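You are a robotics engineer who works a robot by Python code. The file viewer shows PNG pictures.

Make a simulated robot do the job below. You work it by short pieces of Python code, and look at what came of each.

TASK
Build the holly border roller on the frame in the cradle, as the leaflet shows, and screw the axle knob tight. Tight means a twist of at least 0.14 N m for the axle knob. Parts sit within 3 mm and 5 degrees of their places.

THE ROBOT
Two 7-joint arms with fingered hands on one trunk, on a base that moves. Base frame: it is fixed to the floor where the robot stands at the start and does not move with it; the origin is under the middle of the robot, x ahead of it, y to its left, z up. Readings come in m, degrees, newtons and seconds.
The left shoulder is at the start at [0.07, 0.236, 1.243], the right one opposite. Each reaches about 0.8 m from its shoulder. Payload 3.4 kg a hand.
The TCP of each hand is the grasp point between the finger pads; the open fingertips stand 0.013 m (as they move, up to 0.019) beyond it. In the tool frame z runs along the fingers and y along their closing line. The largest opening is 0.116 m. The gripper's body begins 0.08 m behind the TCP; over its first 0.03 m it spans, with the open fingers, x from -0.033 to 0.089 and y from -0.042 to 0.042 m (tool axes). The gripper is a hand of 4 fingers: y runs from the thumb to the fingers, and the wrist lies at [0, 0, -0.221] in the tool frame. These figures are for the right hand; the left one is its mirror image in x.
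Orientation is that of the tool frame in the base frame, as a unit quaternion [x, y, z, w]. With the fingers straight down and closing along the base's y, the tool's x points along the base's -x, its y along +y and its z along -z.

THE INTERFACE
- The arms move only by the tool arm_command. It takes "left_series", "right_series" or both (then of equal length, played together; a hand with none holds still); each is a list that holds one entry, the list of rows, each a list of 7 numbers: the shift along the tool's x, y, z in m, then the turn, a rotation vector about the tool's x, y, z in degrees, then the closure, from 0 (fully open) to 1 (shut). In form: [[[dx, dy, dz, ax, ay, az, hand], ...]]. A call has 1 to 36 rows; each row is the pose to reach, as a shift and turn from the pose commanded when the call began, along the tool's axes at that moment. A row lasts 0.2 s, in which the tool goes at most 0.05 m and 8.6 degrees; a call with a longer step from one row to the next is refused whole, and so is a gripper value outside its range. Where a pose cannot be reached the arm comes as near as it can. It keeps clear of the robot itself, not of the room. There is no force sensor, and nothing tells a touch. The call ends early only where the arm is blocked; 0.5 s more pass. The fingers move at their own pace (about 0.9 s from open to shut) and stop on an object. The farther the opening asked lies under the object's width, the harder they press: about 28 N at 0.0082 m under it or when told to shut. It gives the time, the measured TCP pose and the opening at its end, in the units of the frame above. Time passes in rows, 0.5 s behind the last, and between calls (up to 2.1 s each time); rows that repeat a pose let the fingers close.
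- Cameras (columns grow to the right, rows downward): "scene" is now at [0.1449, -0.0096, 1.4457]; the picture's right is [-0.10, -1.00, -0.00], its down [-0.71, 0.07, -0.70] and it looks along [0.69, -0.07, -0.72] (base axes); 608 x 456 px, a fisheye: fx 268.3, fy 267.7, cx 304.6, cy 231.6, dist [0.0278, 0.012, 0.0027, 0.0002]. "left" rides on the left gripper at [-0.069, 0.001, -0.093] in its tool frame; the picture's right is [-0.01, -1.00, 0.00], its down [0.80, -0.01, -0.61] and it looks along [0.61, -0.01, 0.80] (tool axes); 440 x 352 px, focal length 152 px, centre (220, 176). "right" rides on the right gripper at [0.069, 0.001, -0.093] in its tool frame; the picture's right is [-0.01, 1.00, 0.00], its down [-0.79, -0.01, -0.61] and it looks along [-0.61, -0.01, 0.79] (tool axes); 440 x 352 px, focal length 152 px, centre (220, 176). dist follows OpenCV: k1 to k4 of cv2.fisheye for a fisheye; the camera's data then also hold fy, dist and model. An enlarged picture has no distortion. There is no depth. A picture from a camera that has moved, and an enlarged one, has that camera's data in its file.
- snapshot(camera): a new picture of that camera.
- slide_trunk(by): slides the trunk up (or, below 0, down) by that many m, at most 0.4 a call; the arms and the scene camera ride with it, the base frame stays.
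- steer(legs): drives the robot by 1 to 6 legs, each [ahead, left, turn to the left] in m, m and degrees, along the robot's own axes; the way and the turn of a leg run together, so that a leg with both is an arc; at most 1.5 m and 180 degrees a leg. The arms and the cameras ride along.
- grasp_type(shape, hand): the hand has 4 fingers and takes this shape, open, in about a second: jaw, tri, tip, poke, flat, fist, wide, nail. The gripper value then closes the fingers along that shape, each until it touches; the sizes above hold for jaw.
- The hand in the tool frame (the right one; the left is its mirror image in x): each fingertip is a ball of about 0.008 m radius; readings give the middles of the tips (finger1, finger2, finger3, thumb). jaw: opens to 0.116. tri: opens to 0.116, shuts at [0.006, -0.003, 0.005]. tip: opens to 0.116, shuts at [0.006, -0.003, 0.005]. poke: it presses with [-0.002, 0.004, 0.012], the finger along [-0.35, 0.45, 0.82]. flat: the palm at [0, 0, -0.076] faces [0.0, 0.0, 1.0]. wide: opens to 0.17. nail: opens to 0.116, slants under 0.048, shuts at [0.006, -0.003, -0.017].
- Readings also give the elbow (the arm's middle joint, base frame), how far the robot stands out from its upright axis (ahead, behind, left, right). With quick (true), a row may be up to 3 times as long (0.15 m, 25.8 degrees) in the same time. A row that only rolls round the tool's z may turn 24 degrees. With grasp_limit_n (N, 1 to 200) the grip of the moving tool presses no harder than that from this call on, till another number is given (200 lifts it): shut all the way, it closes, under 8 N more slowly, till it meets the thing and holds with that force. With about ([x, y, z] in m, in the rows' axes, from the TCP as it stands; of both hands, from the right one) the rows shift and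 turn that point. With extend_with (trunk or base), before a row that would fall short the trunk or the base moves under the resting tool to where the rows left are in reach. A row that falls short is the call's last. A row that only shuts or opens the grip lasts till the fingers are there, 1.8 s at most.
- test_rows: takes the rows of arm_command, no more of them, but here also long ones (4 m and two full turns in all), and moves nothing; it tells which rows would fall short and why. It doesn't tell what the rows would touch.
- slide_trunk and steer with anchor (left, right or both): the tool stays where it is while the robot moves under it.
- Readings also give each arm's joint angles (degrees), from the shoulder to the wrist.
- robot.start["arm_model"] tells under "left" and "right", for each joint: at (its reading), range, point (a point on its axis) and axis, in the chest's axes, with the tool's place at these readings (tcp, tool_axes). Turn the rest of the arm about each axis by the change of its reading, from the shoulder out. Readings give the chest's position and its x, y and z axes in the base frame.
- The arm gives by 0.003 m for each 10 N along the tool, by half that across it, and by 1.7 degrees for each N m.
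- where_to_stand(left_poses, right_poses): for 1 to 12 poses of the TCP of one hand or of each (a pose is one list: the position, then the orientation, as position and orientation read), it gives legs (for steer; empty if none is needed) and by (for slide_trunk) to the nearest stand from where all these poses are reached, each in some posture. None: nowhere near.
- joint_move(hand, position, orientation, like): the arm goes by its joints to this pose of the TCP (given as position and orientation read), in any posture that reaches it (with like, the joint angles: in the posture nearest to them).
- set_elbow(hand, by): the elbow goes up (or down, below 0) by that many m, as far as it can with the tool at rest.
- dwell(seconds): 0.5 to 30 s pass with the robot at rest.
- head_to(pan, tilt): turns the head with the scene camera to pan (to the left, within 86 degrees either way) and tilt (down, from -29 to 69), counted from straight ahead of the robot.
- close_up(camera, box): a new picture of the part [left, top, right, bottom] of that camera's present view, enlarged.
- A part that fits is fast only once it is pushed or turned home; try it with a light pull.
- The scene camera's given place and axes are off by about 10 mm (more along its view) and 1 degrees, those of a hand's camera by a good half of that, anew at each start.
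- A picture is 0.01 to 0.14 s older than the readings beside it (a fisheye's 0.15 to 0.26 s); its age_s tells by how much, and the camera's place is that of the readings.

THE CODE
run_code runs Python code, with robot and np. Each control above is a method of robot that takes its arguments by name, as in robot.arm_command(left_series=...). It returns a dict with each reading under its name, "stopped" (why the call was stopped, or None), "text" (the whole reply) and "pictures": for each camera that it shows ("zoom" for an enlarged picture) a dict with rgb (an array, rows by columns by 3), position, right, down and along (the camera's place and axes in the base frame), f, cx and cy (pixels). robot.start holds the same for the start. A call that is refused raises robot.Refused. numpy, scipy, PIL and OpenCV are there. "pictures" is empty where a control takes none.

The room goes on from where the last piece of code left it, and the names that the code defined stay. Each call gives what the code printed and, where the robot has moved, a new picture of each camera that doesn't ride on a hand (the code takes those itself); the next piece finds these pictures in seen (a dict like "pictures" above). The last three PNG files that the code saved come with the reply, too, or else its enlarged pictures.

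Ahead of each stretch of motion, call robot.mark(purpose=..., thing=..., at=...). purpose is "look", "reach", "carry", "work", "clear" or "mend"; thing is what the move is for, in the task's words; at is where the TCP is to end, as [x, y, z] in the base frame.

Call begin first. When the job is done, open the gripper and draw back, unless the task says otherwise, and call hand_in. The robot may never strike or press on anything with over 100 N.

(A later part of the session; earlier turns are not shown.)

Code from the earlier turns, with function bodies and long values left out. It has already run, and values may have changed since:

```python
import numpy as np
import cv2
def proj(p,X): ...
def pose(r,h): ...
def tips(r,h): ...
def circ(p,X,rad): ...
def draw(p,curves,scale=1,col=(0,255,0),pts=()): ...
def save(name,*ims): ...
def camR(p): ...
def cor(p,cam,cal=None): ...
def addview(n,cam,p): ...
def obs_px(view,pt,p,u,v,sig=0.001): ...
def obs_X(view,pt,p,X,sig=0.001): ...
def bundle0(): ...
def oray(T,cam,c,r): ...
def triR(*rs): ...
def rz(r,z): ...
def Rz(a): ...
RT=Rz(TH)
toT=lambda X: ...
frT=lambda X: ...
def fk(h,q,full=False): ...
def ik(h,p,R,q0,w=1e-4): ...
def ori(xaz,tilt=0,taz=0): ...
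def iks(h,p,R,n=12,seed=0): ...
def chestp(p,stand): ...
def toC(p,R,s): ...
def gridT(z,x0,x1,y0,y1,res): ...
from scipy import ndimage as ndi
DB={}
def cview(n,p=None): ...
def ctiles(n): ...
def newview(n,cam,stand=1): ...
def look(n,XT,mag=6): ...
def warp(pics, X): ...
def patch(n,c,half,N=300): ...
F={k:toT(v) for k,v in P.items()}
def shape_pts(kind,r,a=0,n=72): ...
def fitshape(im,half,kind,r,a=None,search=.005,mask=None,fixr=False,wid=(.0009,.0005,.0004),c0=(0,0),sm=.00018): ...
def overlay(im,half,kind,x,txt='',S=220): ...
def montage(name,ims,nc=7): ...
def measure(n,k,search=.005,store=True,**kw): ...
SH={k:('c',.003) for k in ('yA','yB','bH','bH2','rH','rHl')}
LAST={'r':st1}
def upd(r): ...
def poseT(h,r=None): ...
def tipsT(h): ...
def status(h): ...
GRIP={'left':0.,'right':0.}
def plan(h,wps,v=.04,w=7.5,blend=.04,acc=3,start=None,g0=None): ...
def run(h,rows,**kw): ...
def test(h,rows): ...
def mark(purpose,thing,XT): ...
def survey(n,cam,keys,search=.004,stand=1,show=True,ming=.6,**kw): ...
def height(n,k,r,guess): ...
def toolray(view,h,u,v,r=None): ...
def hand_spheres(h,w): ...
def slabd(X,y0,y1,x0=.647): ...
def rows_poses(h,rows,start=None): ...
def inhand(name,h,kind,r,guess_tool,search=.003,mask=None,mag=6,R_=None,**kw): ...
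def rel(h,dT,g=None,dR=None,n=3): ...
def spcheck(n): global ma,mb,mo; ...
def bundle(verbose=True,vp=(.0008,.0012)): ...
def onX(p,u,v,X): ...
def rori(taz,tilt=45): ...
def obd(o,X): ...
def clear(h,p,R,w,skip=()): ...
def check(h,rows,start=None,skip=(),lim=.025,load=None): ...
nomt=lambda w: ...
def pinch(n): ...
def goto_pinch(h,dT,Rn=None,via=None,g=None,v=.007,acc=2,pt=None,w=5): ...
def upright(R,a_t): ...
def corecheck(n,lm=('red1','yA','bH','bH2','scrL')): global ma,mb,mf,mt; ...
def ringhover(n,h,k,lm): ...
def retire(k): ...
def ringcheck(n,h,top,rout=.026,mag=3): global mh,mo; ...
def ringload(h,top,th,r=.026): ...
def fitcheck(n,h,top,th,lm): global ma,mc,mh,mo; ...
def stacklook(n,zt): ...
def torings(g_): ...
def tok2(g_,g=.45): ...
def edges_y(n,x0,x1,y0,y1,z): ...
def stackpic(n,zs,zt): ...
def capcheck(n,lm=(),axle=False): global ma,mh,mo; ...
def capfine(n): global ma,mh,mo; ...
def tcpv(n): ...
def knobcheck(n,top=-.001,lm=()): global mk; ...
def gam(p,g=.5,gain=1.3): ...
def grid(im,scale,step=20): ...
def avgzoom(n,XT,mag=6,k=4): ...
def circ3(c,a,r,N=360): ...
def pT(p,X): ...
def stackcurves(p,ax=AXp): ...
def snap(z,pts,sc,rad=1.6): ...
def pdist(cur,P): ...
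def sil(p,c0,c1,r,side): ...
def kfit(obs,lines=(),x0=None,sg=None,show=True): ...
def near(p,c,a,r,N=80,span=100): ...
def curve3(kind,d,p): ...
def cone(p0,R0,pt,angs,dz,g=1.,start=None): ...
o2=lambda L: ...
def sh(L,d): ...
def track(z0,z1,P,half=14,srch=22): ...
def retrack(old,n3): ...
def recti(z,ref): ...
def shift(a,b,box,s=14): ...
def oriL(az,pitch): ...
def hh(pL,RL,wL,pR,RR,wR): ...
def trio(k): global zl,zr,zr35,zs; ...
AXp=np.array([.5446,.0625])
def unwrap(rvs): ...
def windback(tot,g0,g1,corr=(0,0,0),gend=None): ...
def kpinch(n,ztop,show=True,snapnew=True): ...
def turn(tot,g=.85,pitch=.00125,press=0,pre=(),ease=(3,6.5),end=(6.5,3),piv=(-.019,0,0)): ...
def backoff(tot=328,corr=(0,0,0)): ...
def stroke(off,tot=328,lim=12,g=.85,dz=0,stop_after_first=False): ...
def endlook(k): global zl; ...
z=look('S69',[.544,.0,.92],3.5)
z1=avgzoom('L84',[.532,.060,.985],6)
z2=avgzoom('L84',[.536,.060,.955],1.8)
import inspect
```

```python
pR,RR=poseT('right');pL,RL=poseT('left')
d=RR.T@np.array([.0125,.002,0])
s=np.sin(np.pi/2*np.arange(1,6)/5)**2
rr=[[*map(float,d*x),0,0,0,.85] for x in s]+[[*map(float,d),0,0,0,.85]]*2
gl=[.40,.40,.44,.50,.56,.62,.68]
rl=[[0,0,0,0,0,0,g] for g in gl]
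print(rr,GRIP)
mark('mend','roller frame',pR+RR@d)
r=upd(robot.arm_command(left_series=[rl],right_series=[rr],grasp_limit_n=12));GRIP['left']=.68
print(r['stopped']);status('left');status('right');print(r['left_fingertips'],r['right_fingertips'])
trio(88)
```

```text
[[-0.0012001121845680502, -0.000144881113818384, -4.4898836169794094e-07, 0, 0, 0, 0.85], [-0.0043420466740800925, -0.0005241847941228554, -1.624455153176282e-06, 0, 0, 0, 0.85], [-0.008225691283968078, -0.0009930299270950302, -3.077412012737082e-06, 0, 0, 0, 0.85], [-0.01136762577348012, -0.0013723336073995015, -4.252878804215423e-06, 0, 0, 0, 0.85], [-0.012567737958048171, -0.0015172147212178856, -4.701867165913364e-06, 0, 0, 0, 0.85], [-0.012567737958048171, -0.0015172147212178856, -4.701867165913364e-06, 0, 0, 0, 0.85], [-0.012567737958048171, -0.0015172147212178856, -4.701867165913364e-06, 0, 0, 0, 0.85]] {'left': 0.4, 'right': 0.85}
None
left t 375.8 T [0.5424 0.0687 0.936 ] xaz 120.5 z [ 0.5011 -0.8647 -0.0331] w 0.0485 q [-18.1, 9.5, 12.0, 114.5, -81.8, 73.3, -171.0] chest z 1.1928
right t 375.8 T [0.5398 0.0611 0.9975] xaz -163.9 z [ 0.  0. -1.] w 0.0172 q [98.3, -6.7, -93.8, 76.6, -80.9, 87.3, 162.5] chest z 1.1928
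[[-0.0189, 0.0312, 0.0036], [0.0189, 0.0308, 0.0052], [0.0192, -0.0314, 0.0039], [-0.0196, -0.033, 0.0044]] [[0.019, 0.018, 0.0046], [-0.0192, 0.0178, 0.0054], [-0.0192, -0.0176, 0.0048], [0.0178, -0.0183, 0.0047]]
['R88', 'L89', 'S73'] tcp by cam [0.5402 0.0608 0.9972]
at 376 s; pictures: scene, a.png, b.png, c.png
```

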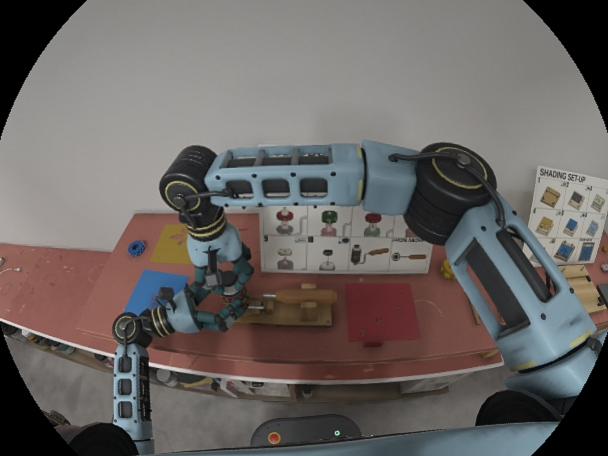

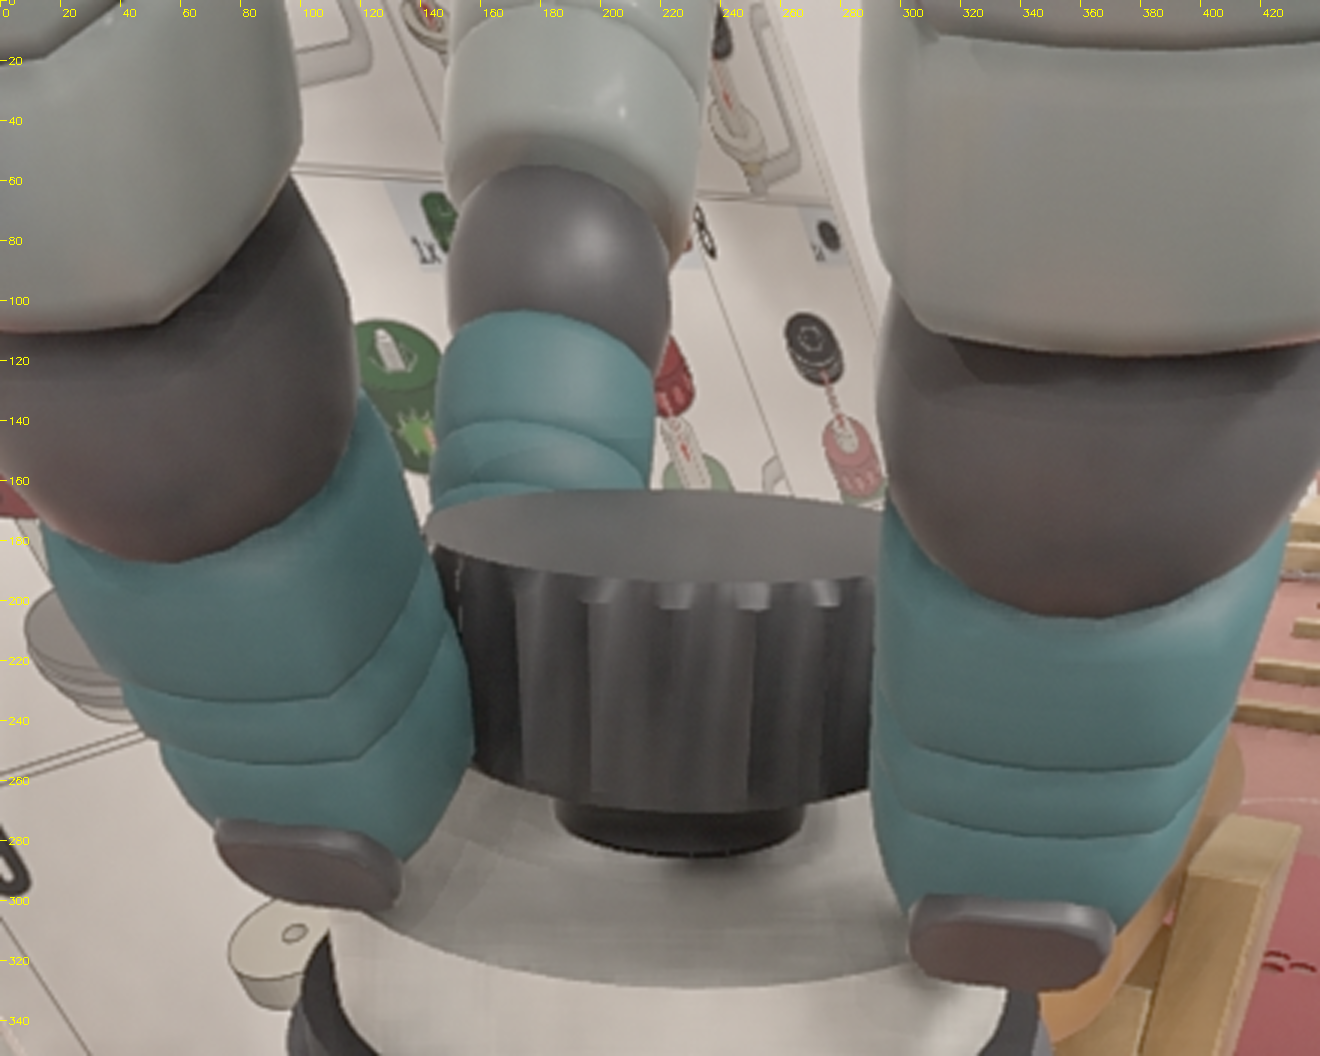

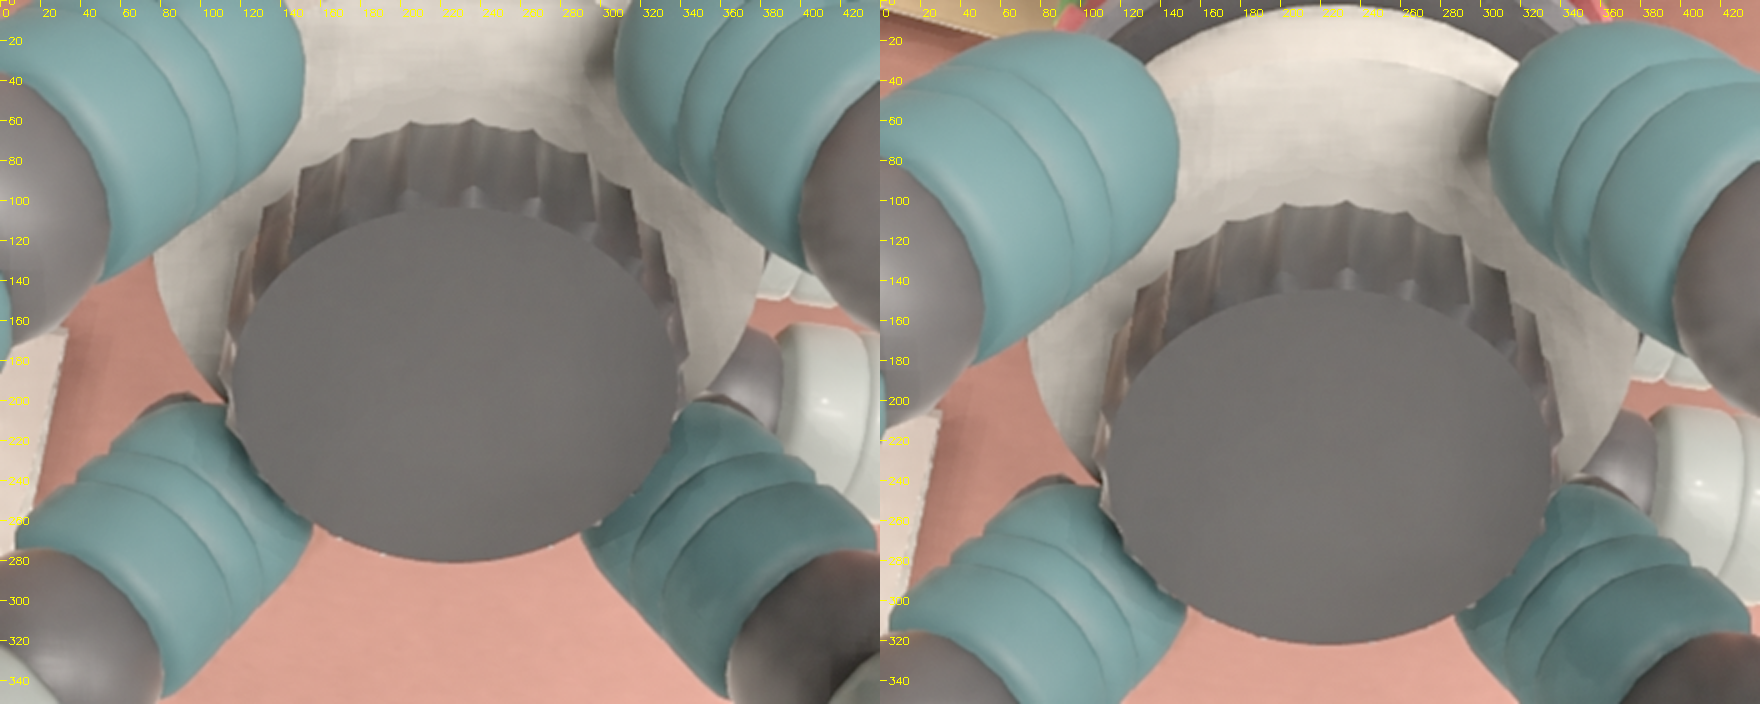

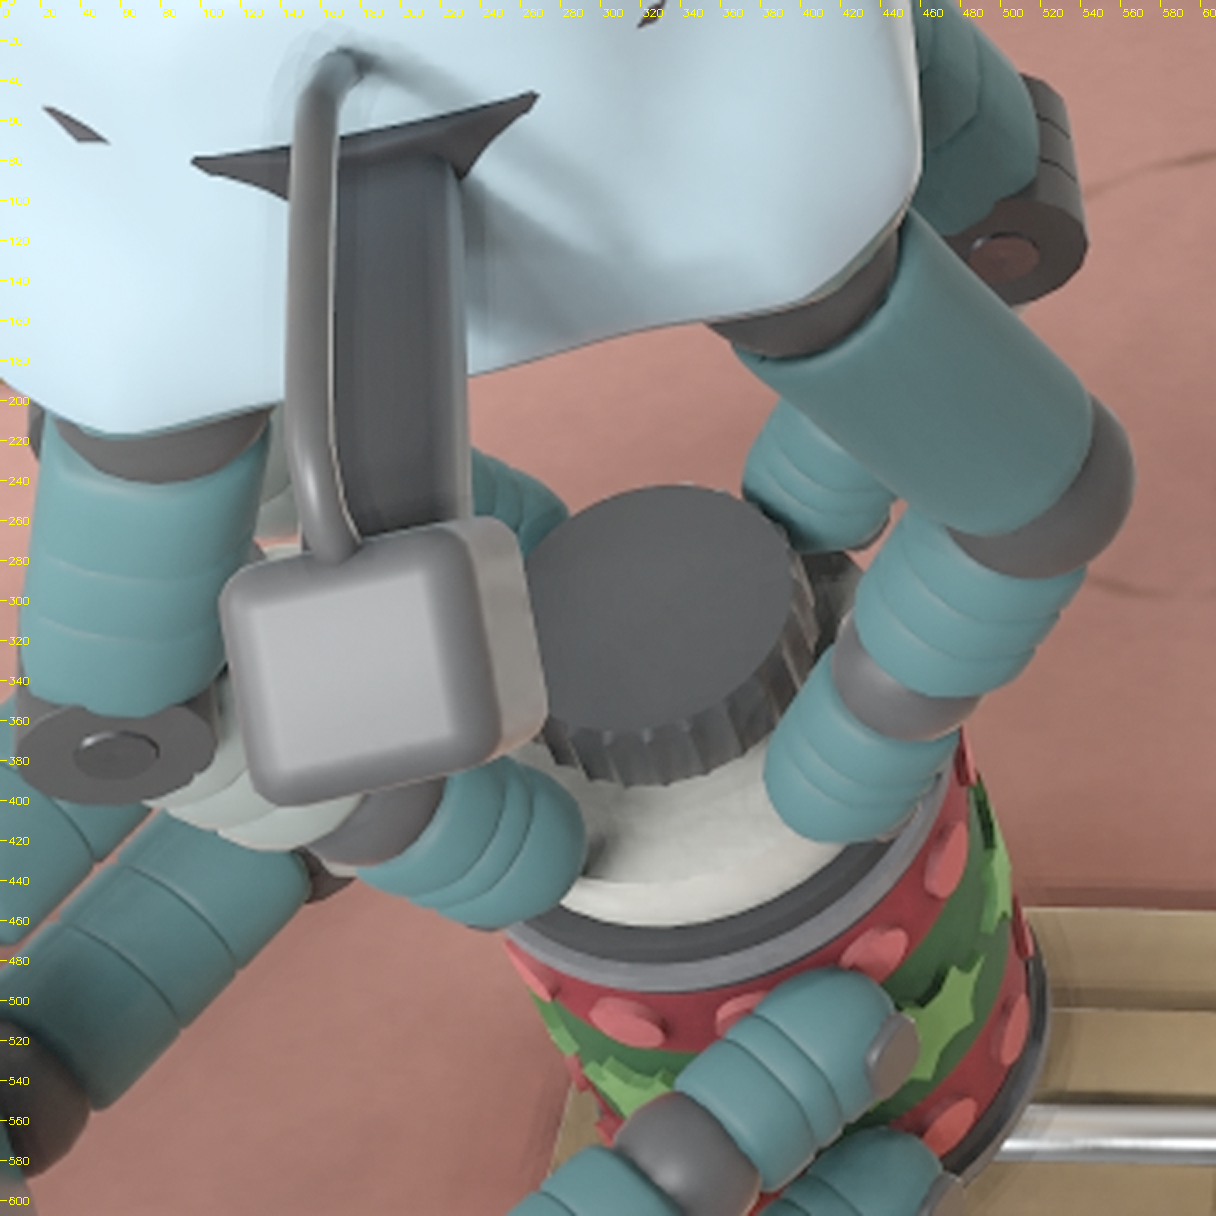

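```python
z6=avgzoom('L89',[*AXp,.984],6,k=6)
save('a',grid(draw(gam(z6),[],3),3))
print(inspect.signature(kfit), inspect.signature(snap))
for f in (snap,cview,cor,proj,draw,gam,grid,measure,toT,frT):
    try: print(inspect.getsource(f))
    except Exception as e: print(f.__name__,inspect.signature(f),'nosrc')
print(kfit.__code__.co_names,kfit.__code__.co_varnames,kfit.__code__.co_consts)
```

```text
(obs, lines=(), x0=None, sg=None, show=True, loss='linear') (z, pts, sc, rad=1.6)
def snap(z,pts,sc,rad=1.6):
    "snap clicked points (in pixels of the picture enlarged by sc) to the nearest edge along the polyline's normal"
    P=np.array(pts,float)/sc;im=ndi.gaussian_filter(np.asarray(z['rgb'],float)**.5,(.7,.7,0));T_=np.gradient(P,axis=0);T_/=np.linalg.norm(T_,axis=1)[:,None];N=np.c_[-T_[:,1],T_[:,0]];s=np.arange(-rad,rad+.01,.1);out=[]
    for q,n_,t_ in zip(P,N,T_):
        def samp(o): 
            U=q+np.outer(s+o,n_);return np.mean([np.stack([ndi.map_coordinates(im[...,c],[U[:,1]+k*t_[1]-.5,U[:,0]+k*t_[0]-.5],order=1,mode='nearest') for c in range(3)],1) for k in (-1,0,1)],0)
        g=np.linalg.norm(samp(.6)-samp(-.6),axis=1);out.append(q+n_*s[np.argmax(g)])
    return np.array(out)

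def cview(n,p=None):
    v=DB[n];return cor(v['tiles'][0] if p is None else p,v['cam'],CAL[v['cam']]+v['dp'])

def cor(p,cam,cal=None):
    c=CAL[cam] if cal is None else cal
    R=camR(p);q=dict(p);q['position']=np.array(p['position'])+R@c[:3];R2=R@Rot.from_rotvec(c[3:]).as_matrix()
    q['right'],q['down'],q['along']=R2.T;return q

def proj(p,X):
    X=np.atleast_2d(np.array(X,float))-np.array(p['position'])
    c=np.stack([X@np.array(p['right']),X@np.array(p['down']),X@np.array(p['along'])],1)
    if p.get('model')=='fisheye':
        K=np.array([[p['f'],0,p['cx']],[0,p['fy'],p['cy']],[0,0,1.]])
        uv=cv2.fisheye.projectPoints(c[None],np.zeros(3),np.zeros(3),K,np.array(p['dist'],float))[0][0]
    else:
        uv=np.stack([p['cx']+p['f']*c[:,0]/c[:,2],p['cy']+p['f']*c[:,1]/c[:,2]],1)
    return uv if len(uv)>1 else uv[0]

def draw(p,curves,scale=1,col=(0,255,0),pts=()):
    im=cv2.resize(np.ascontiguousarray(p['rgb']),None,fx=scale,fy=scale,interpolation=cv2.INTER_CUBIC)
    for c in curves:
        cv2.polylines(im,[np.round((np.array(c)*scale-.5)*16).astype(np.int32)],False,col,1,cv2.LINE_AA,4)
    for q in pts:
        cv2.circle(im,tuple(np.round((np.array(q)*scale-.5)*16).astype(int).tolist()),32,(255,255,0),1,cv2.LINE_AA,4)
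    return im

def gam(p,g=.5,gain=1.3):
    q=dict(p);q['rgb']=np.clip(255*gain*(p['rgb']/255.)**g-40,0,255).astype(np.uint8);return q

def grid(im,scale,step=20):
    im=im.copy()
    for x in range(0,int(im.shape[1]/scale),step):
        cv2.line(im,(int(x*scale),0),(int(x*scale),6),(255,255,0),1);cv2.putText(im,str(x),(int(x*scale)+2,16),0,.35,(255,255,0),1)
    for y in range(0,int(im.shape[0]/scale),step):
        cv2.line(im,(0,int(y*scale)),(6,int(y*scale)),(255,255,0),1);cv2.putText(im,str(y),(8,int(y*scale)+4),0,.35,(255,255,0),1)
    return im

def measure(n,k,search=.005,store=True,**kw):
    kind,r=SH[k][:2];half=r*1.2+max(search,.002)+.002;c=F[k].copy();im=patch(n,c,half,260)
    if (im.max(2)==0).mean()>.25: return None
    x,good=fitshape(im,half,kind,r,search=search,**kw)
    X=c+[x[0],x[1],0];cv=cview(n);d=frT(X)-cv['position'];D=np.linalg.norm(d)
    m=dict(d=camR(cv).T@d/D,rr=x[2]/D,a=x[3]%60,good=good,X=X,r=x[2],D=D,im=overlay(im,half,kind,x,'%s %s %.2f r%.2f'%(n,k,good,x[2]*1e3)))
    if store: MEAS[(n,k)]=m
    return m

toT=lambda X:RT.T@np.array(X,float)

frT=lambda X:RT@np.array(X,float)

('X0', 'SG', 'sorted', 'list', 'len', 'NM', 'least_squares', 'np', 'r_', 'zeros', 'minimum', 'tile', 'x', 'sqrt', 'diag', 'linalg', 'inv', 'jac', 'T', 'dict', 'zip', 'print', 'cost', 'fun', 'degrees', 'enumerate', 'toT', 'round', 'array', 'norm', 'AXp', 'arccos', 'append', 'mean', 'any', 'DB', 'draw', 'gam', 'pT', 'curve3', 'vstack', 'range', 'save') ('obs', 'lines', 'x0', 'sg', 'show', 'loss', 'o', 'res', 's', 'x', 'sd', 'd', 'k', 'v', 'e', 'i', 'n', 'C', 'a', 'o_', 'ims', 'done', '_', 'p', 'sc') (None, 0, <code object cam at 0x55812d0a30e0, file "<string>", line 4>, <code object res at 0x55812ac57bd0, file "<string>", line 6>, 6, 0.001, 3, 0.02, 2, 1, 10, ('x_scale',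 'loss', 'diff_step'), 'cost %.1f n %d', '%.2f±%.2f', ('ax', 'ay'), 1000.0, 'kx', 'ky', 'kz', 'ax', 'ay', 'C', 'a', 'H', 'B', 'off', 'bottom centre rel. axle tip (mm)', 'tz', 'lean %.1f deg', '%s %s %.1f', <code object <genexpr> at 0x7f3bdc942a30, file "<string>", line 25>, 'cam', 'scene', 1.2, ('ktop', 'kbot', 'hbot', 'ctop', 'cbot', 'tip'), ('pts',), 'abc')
at 376 s; pictures: a.png
```

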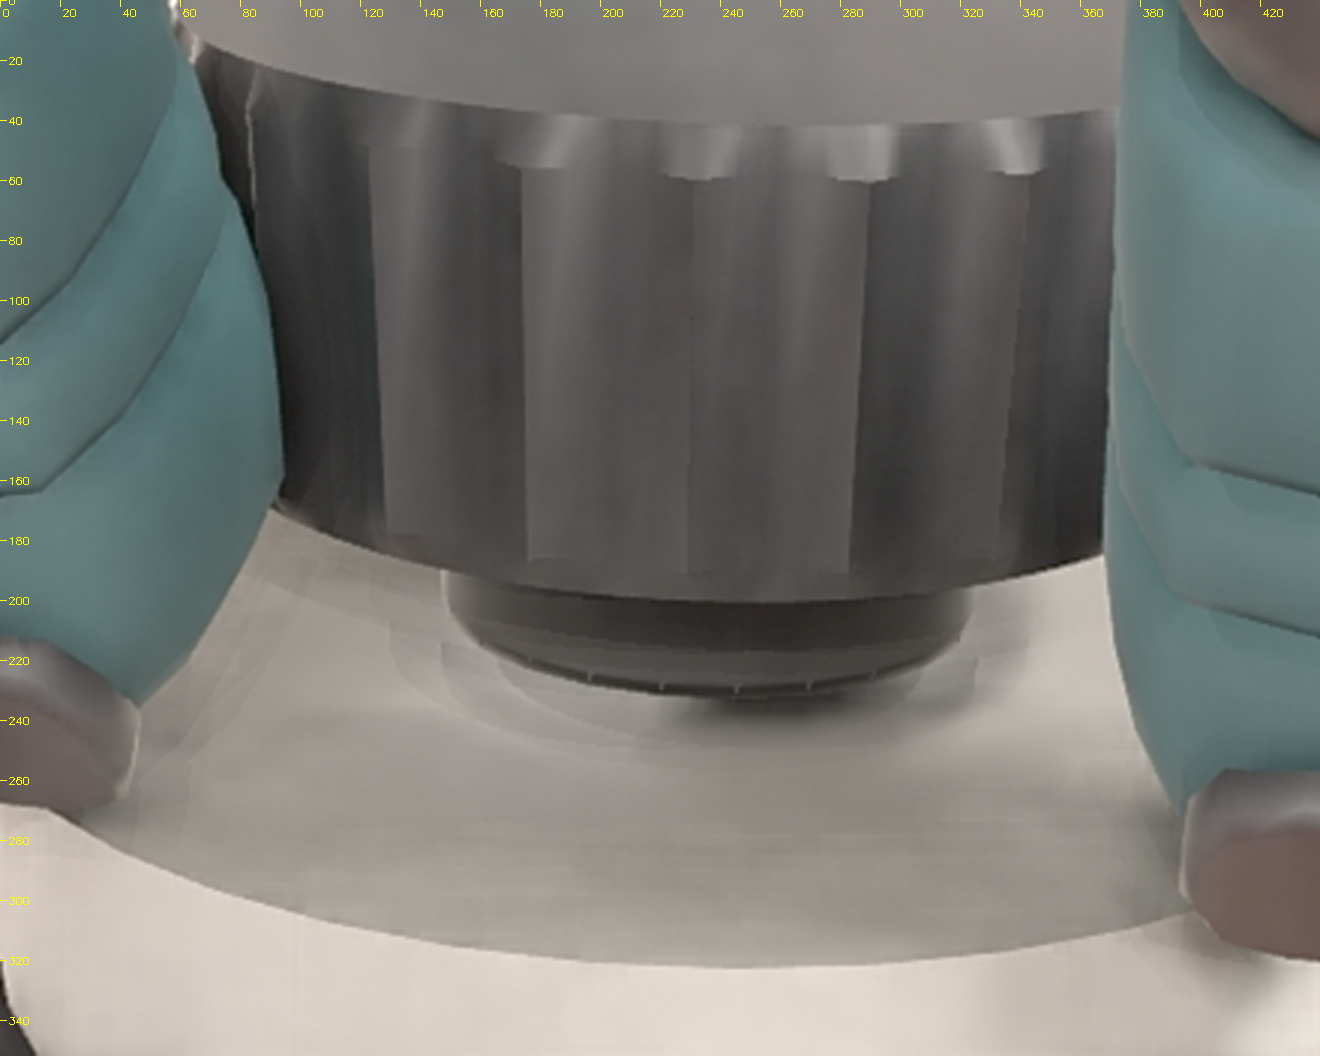

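```python
n='R88';R=poseT('right')[1];t=pinch(n);tc=tcpv(n)
F['_k']=np.array([*(tc+R@np.array([-.005,0,0]))[:2],.9984]);SH['_k']=('c',.015);z_=look(n,F['_k'],5.5)
m=measure(n,'_k',search=.004,store=False,wid=(.0005,.0004,.0003));c=toT(cview(n)['position']);X=c+(m['X']-c)*.015/m['r']
print(m['X'],m['r'],m['good'],X,'pinch',t,'rel tool',R.T@(m['X']-t)*1e3,R.T@(X-t)*1e3)
save('a',m['im'])
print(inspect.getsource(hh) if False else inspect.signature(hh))
corr=(m['X']+X)/2-t;corr[2]=0;print(corr)
rows=[[0,0,0,0,0,0,.58]]+windback(328,.58,.58,corr)
print(np.round(rows,4))
print(robot.test_rows(right_series=[rows])['text'][:600])
```

```text
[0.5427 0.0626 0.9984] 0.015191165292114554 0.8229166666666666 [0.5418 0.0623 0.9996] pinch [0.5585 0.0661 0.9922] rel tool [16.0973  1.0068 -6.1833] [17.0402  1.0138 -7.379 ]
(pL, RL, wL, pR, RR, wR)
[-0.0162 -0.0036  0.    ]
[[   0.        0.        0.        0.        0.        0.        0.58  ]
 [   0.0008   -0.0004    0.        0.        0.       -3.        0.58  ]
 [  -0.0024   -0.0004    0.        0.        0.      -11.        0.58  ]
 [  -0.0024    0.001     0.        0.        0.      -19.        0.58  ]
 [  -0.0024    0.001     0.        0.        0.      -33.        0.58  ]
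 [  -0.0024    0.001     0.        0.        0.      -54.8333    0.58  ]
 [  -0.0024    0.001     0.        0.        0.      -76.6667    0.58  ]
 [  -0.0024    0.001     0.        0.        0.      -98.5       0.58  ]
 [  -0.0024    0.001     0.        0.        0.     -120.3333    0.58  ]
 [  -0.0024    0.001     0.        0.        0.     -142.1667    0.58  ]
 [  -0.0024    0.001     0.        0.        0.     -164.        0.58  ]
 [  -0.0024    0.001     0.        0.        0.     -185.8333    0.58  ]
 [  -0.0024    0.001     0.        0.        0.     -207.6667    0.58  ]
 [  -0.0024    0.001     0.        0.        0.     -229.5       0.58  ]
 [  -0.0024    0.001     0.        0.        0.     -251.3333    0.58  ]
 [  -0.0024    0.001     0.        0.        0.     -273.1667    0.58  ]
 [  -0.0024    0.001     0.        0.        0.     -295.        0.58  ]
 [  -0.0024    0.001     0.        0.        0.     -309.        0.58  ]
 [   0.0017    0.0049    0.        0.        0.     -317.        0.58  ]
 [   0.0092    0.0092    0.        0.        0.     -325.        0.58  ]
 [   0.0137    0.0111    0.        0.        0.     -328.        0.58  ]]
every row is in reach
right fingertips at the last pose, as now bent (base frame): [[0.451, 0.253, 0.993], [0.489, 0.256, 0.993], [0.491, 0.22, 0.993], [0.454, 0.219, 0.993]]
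at 376 s; pictures: scene, a.png
```

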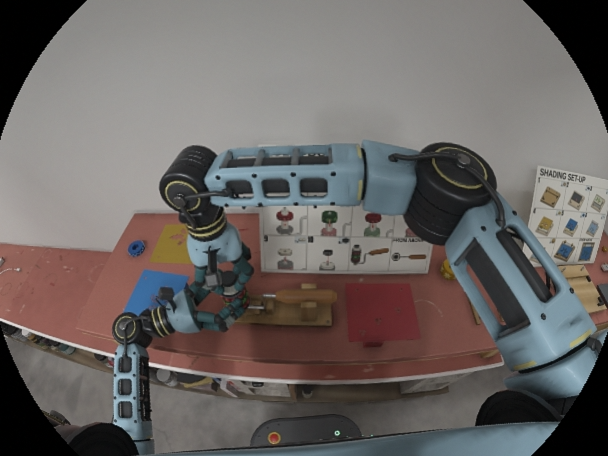

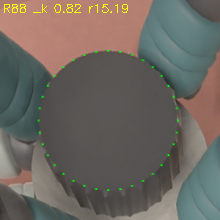

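```python
corr[2]=.0005
r=backoff(328,corr)
a,b=kpinch('R90',.9987)
newview('L91','left');zl=avgzoom('L91',[*AXp,.992],3.6);save('b',grid(draw(gam(zl),[],3),3))
print(r['left_fingertips'])
```

```text
right t 381.0 T [0.5221 0.0671 0.9983] xaz 164.0 z [-0.0006 -0.0019 -1.    ] w 0.0488 q [93.0, -7.7, -88.1, 78.4, -87.5, 92.1, -161.9] chest z 1.1928
None [[0.0187, 0.0321, 0.0044], [-0.0186, 0.032, 0.005], [-0.0193, -0.033, 0.0048], [0.0189, -0.0331, 0.0055]] [330.0, -10.0]
knob on plane [0.5431 0.0629 0.9987] r 15.09 good 0.88 by size [0.5425 0.0631 0.9993] pinch [0.5416 0.0621 0.993 ] | rel tool (plane) [-1.2  1.2 -5.7] (size) [-0.6  1.2 -6.3]
[[-0.0189, 0.0312, 0.0036], [0.0189, 0.0308, 0.0052], [0.0192, -0.0314, 0.0039], [-0.0196, -0.033, 0.0044]]
at 381 s; pictures: scene, a.png, b.png
```

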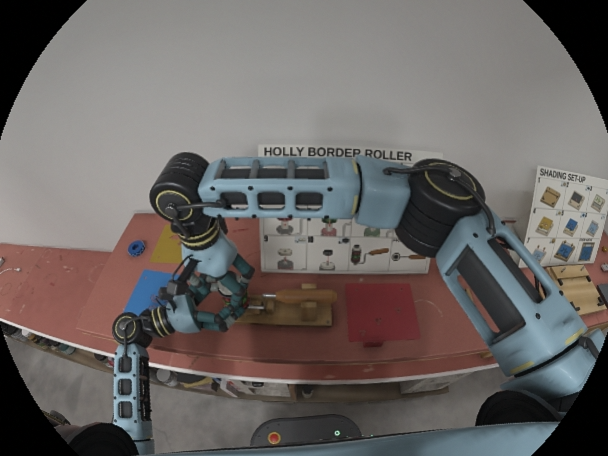

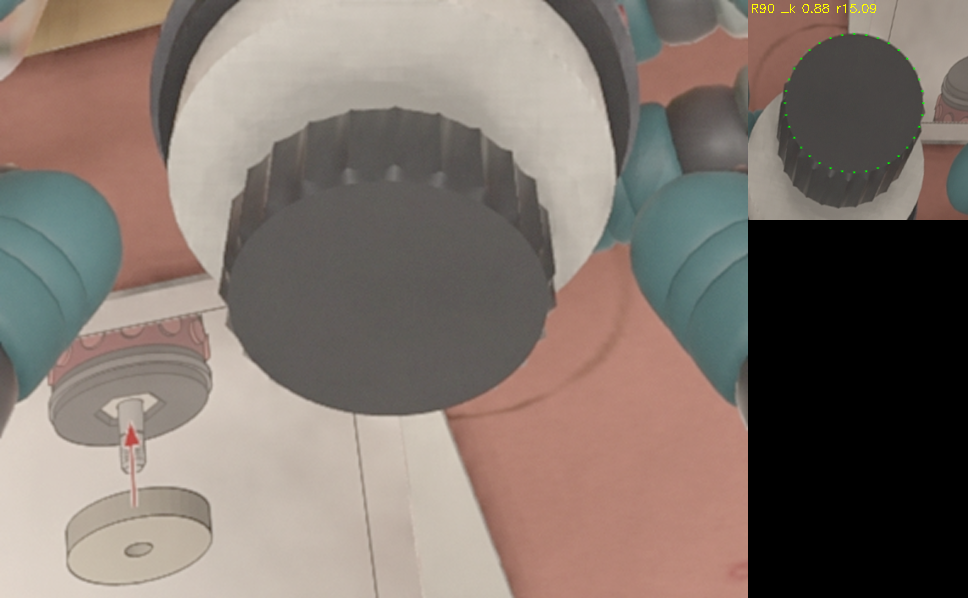

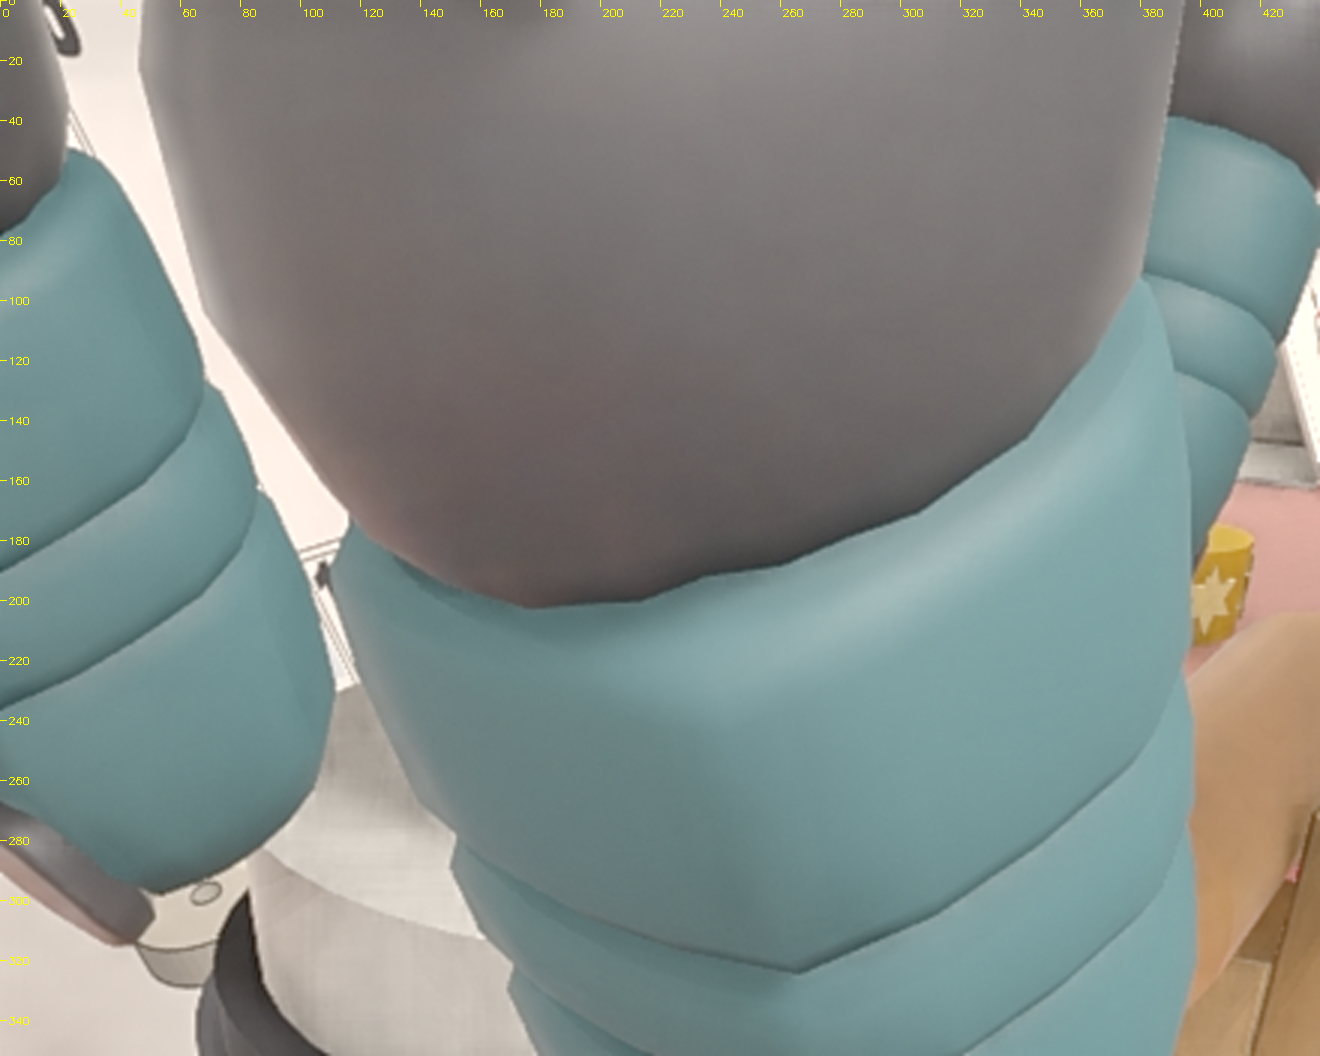

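```python
def flute(n,ztop=.9987,show=False):
    "knob centre and flute phase in the tool frame from the right camera"
    newview(n,'right');t=pinch(n);p,R=poseT('right');F['_k']=np.array([t[0],t[1],ztop]);SH['_k']=('c',.015);z_=avgzoom(n,[t[0],t[1],ztop-.004],5.5)
    m=measure(n,'_k',search=.005,store=False,wid=(.0005,.0004,.0003));K=m['X']
    cv=cview(n,z_);al=np.radians(np.arange(-75,75.1,.5));rr=np.arange(.0135,.0181,.0001);im=np.asarray(z_['rgb'],float).mean(2)
    D=np.outer(np.cos(al),R[:,0])+np.outer(np.sin(al),R[:,1]);D[:,2]=0
    P=(K-[0,0,.0102])+rr[:,None,None]*D[None];uv=proj(cv,(RT@P.reshape(-1,3).T).T)
    U=ndi.map_coordinates(im,[uv[:,1]-.5,uv[:,0]-.5],order=1,mode='nearest').reshape(len(rr),len(al))
    hi=np.median(U[-4:],0);lo=np.median(U[:6],0);e=np.clip((hi-U)/np.maximum(hi-lo,5),0,1).sum(0)
    w=np.abs(al)<np.radians(55);e=e-np.polyval(np.polyfit(al[w],e[w],3),al);W=np.hanning(w.sum())
    c={N:(e[w]*W*np.exp(-1j*N*al[w])).sum()/W.sum() for N in (16,18,20,22,24)}
    ph=np.degrees(-np.angle(c[20]))/20
    print(n,'knob rel pinch',(R.T@(K-t)*1e3).round(1),'r %.2f'%(m['r']*1e3),'K',K,'phase %.1f'%ph,{N:round(abs(v),2) for N,v in c.items()})
    return z_,cv2.resize(U.clip(0,255).astype(np.uint8),None,fx=3,fy=3),ph,R.T@(K-t)
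f0=flute('R92')
R=poseT('right')[1];o=R.T@(a+b)/2;print(o)
r=stroke(o[:2],tot=27,lim=20,g=.85,dz=-.0003)
print(r['left_fingertips'])
f1=flute('R93')
save('a',draw(gam(f0[0]),[],2),draw(gam(f1[0]),[],2));save('b',np.repeat(np.vstack([f0[1],f1[1]])[...,None],3,2))
```

```text
R92 knob rel pinch [-1.2  1.2 -5.7] r 15.10 K [0.5431 0.0629 0.9987] phase -6.2 {16: np.float64(0.15), 18: np.float64(0.33), 20: np.float64(0.25), 22: np.float64(0.15), 24: np.float64(0.54)}
[-0.0009  0.0012 -0.006 ]
right t 384.2 T [0.5272 0.078  0.9982] xaz 137.3 z [-0.0017  0.001  -1.    ] w 0.0209 q [93.4, -9.8, -88.4, 74.7, -87.2, 91.6, -136.7] chest z 1.1942
None [[0.0189, 0.004, -0.0004], [-0.0193, 0.0199, 0.0046], [-0.0187, -0.0194, 0.0038], [0.0185, -0.009, -0.0003]]
[[-0.0189, 0.0312, 0.0036], [0.0189, 0.0308, 0.0052], [0.0192, -0.0314, 0.0039], [-0.0194, -0.0314, 0.0042]]
R93 knob rel pinch [-4.2  0.5 -5.5] r 14.97 K [0.546  0.0616 0.9987] phase 0.4 {16: np.float64(2.22), 18: np.float64(2.25), 20: np.float64(2.33), 22: np.float64(2.07), 24: np.float64(1.59)}
at 384 s; pictures: scene, a.png, b.png
```

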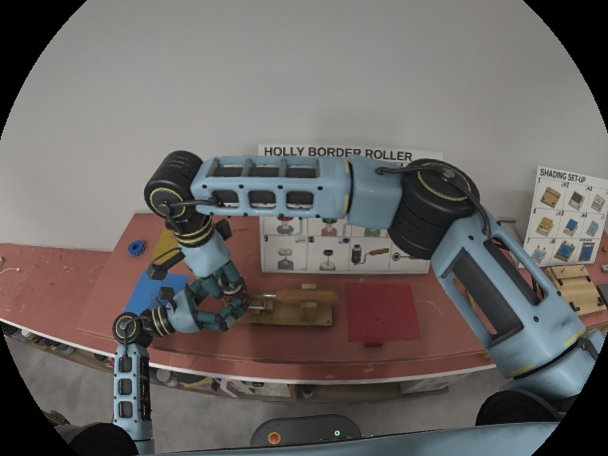

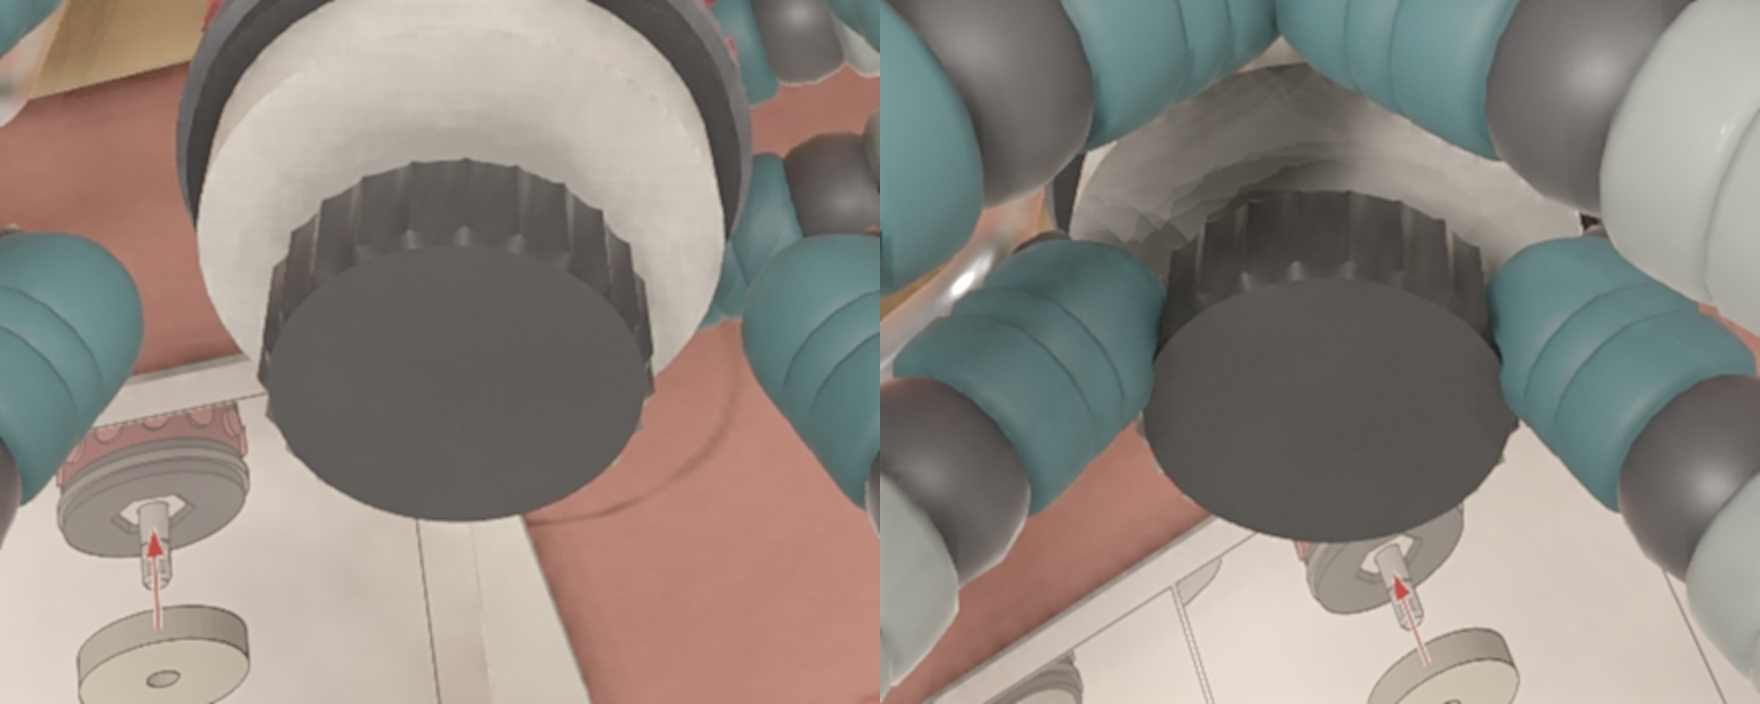

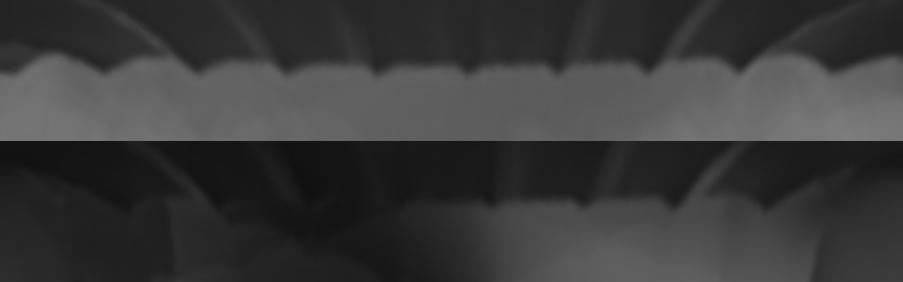

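```python
r=LAST['r'];print(r['text'][:2500])
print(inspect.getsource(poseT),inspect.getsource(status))
newview('L94','left');zl=avgzoom('L94',[*AXp,.992],3.0)
newview('R94','right');newview('S79','scene');zs=avgzoom('S79',[*AXp,.95],4)
save('a',grid(draw(gam(zl),[],3),3));save('b',grid(draw(DB['R94']['full'],[],3),3));save('c',draw(gam(zs),[],2))
for n in ('R86','R88','R90','R93','R94'):
    c=DB[n]['full'];v=toT(c['right']);print(n,np.degrees(np.arctan2(v[1],v[0])).round(3),c['right'])
```

```text
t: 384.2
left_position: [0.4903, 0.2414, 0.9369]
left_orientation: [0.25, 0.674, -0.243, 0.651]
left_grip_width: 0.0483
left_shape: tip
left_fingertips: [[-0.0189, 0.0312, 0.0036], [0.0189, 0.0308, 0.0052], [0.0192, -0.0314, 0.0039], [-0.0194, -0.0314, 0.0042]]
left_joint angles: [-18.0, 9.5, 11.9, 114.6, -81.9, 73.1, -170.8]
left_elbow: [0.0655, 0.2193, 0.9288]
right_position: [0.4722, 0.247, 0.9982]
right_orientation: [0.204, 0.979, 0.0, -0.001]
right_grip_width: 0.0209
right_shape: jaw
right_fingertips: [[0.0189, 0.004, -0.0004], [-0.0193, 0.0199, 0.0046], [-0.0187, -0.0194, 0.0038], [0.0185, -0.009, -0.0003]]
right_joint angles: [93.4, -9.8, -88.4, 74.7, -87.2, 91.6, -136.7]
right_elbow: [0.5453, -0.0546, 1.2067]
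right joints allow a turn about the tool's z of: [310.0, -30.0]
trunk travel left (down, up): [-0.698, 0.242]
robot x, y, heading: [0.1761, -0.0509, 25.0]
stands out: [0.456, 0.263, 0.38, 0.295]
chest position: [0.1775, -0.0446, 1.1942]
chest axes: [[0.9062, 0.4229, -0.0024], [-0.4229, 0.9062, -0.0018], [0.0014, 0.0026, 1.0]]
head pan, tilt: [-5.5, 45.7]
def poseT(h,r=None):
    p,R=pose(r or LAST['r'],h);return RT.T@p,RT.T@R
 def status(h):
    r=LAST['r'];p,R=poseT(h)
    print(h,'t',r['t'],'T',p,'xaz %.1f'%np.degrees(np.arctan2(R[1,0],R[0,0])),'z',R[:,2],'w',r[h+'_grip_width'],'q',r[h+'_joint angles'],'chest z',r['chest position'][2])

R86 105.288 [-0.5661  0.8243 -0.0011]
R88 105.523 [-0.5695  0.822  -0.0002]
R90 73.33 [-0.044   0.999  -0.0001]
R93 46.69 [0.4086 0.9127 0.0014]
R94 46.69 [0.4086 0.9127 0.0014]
at 384 s; pictures: a.png, b.png, c.png
```

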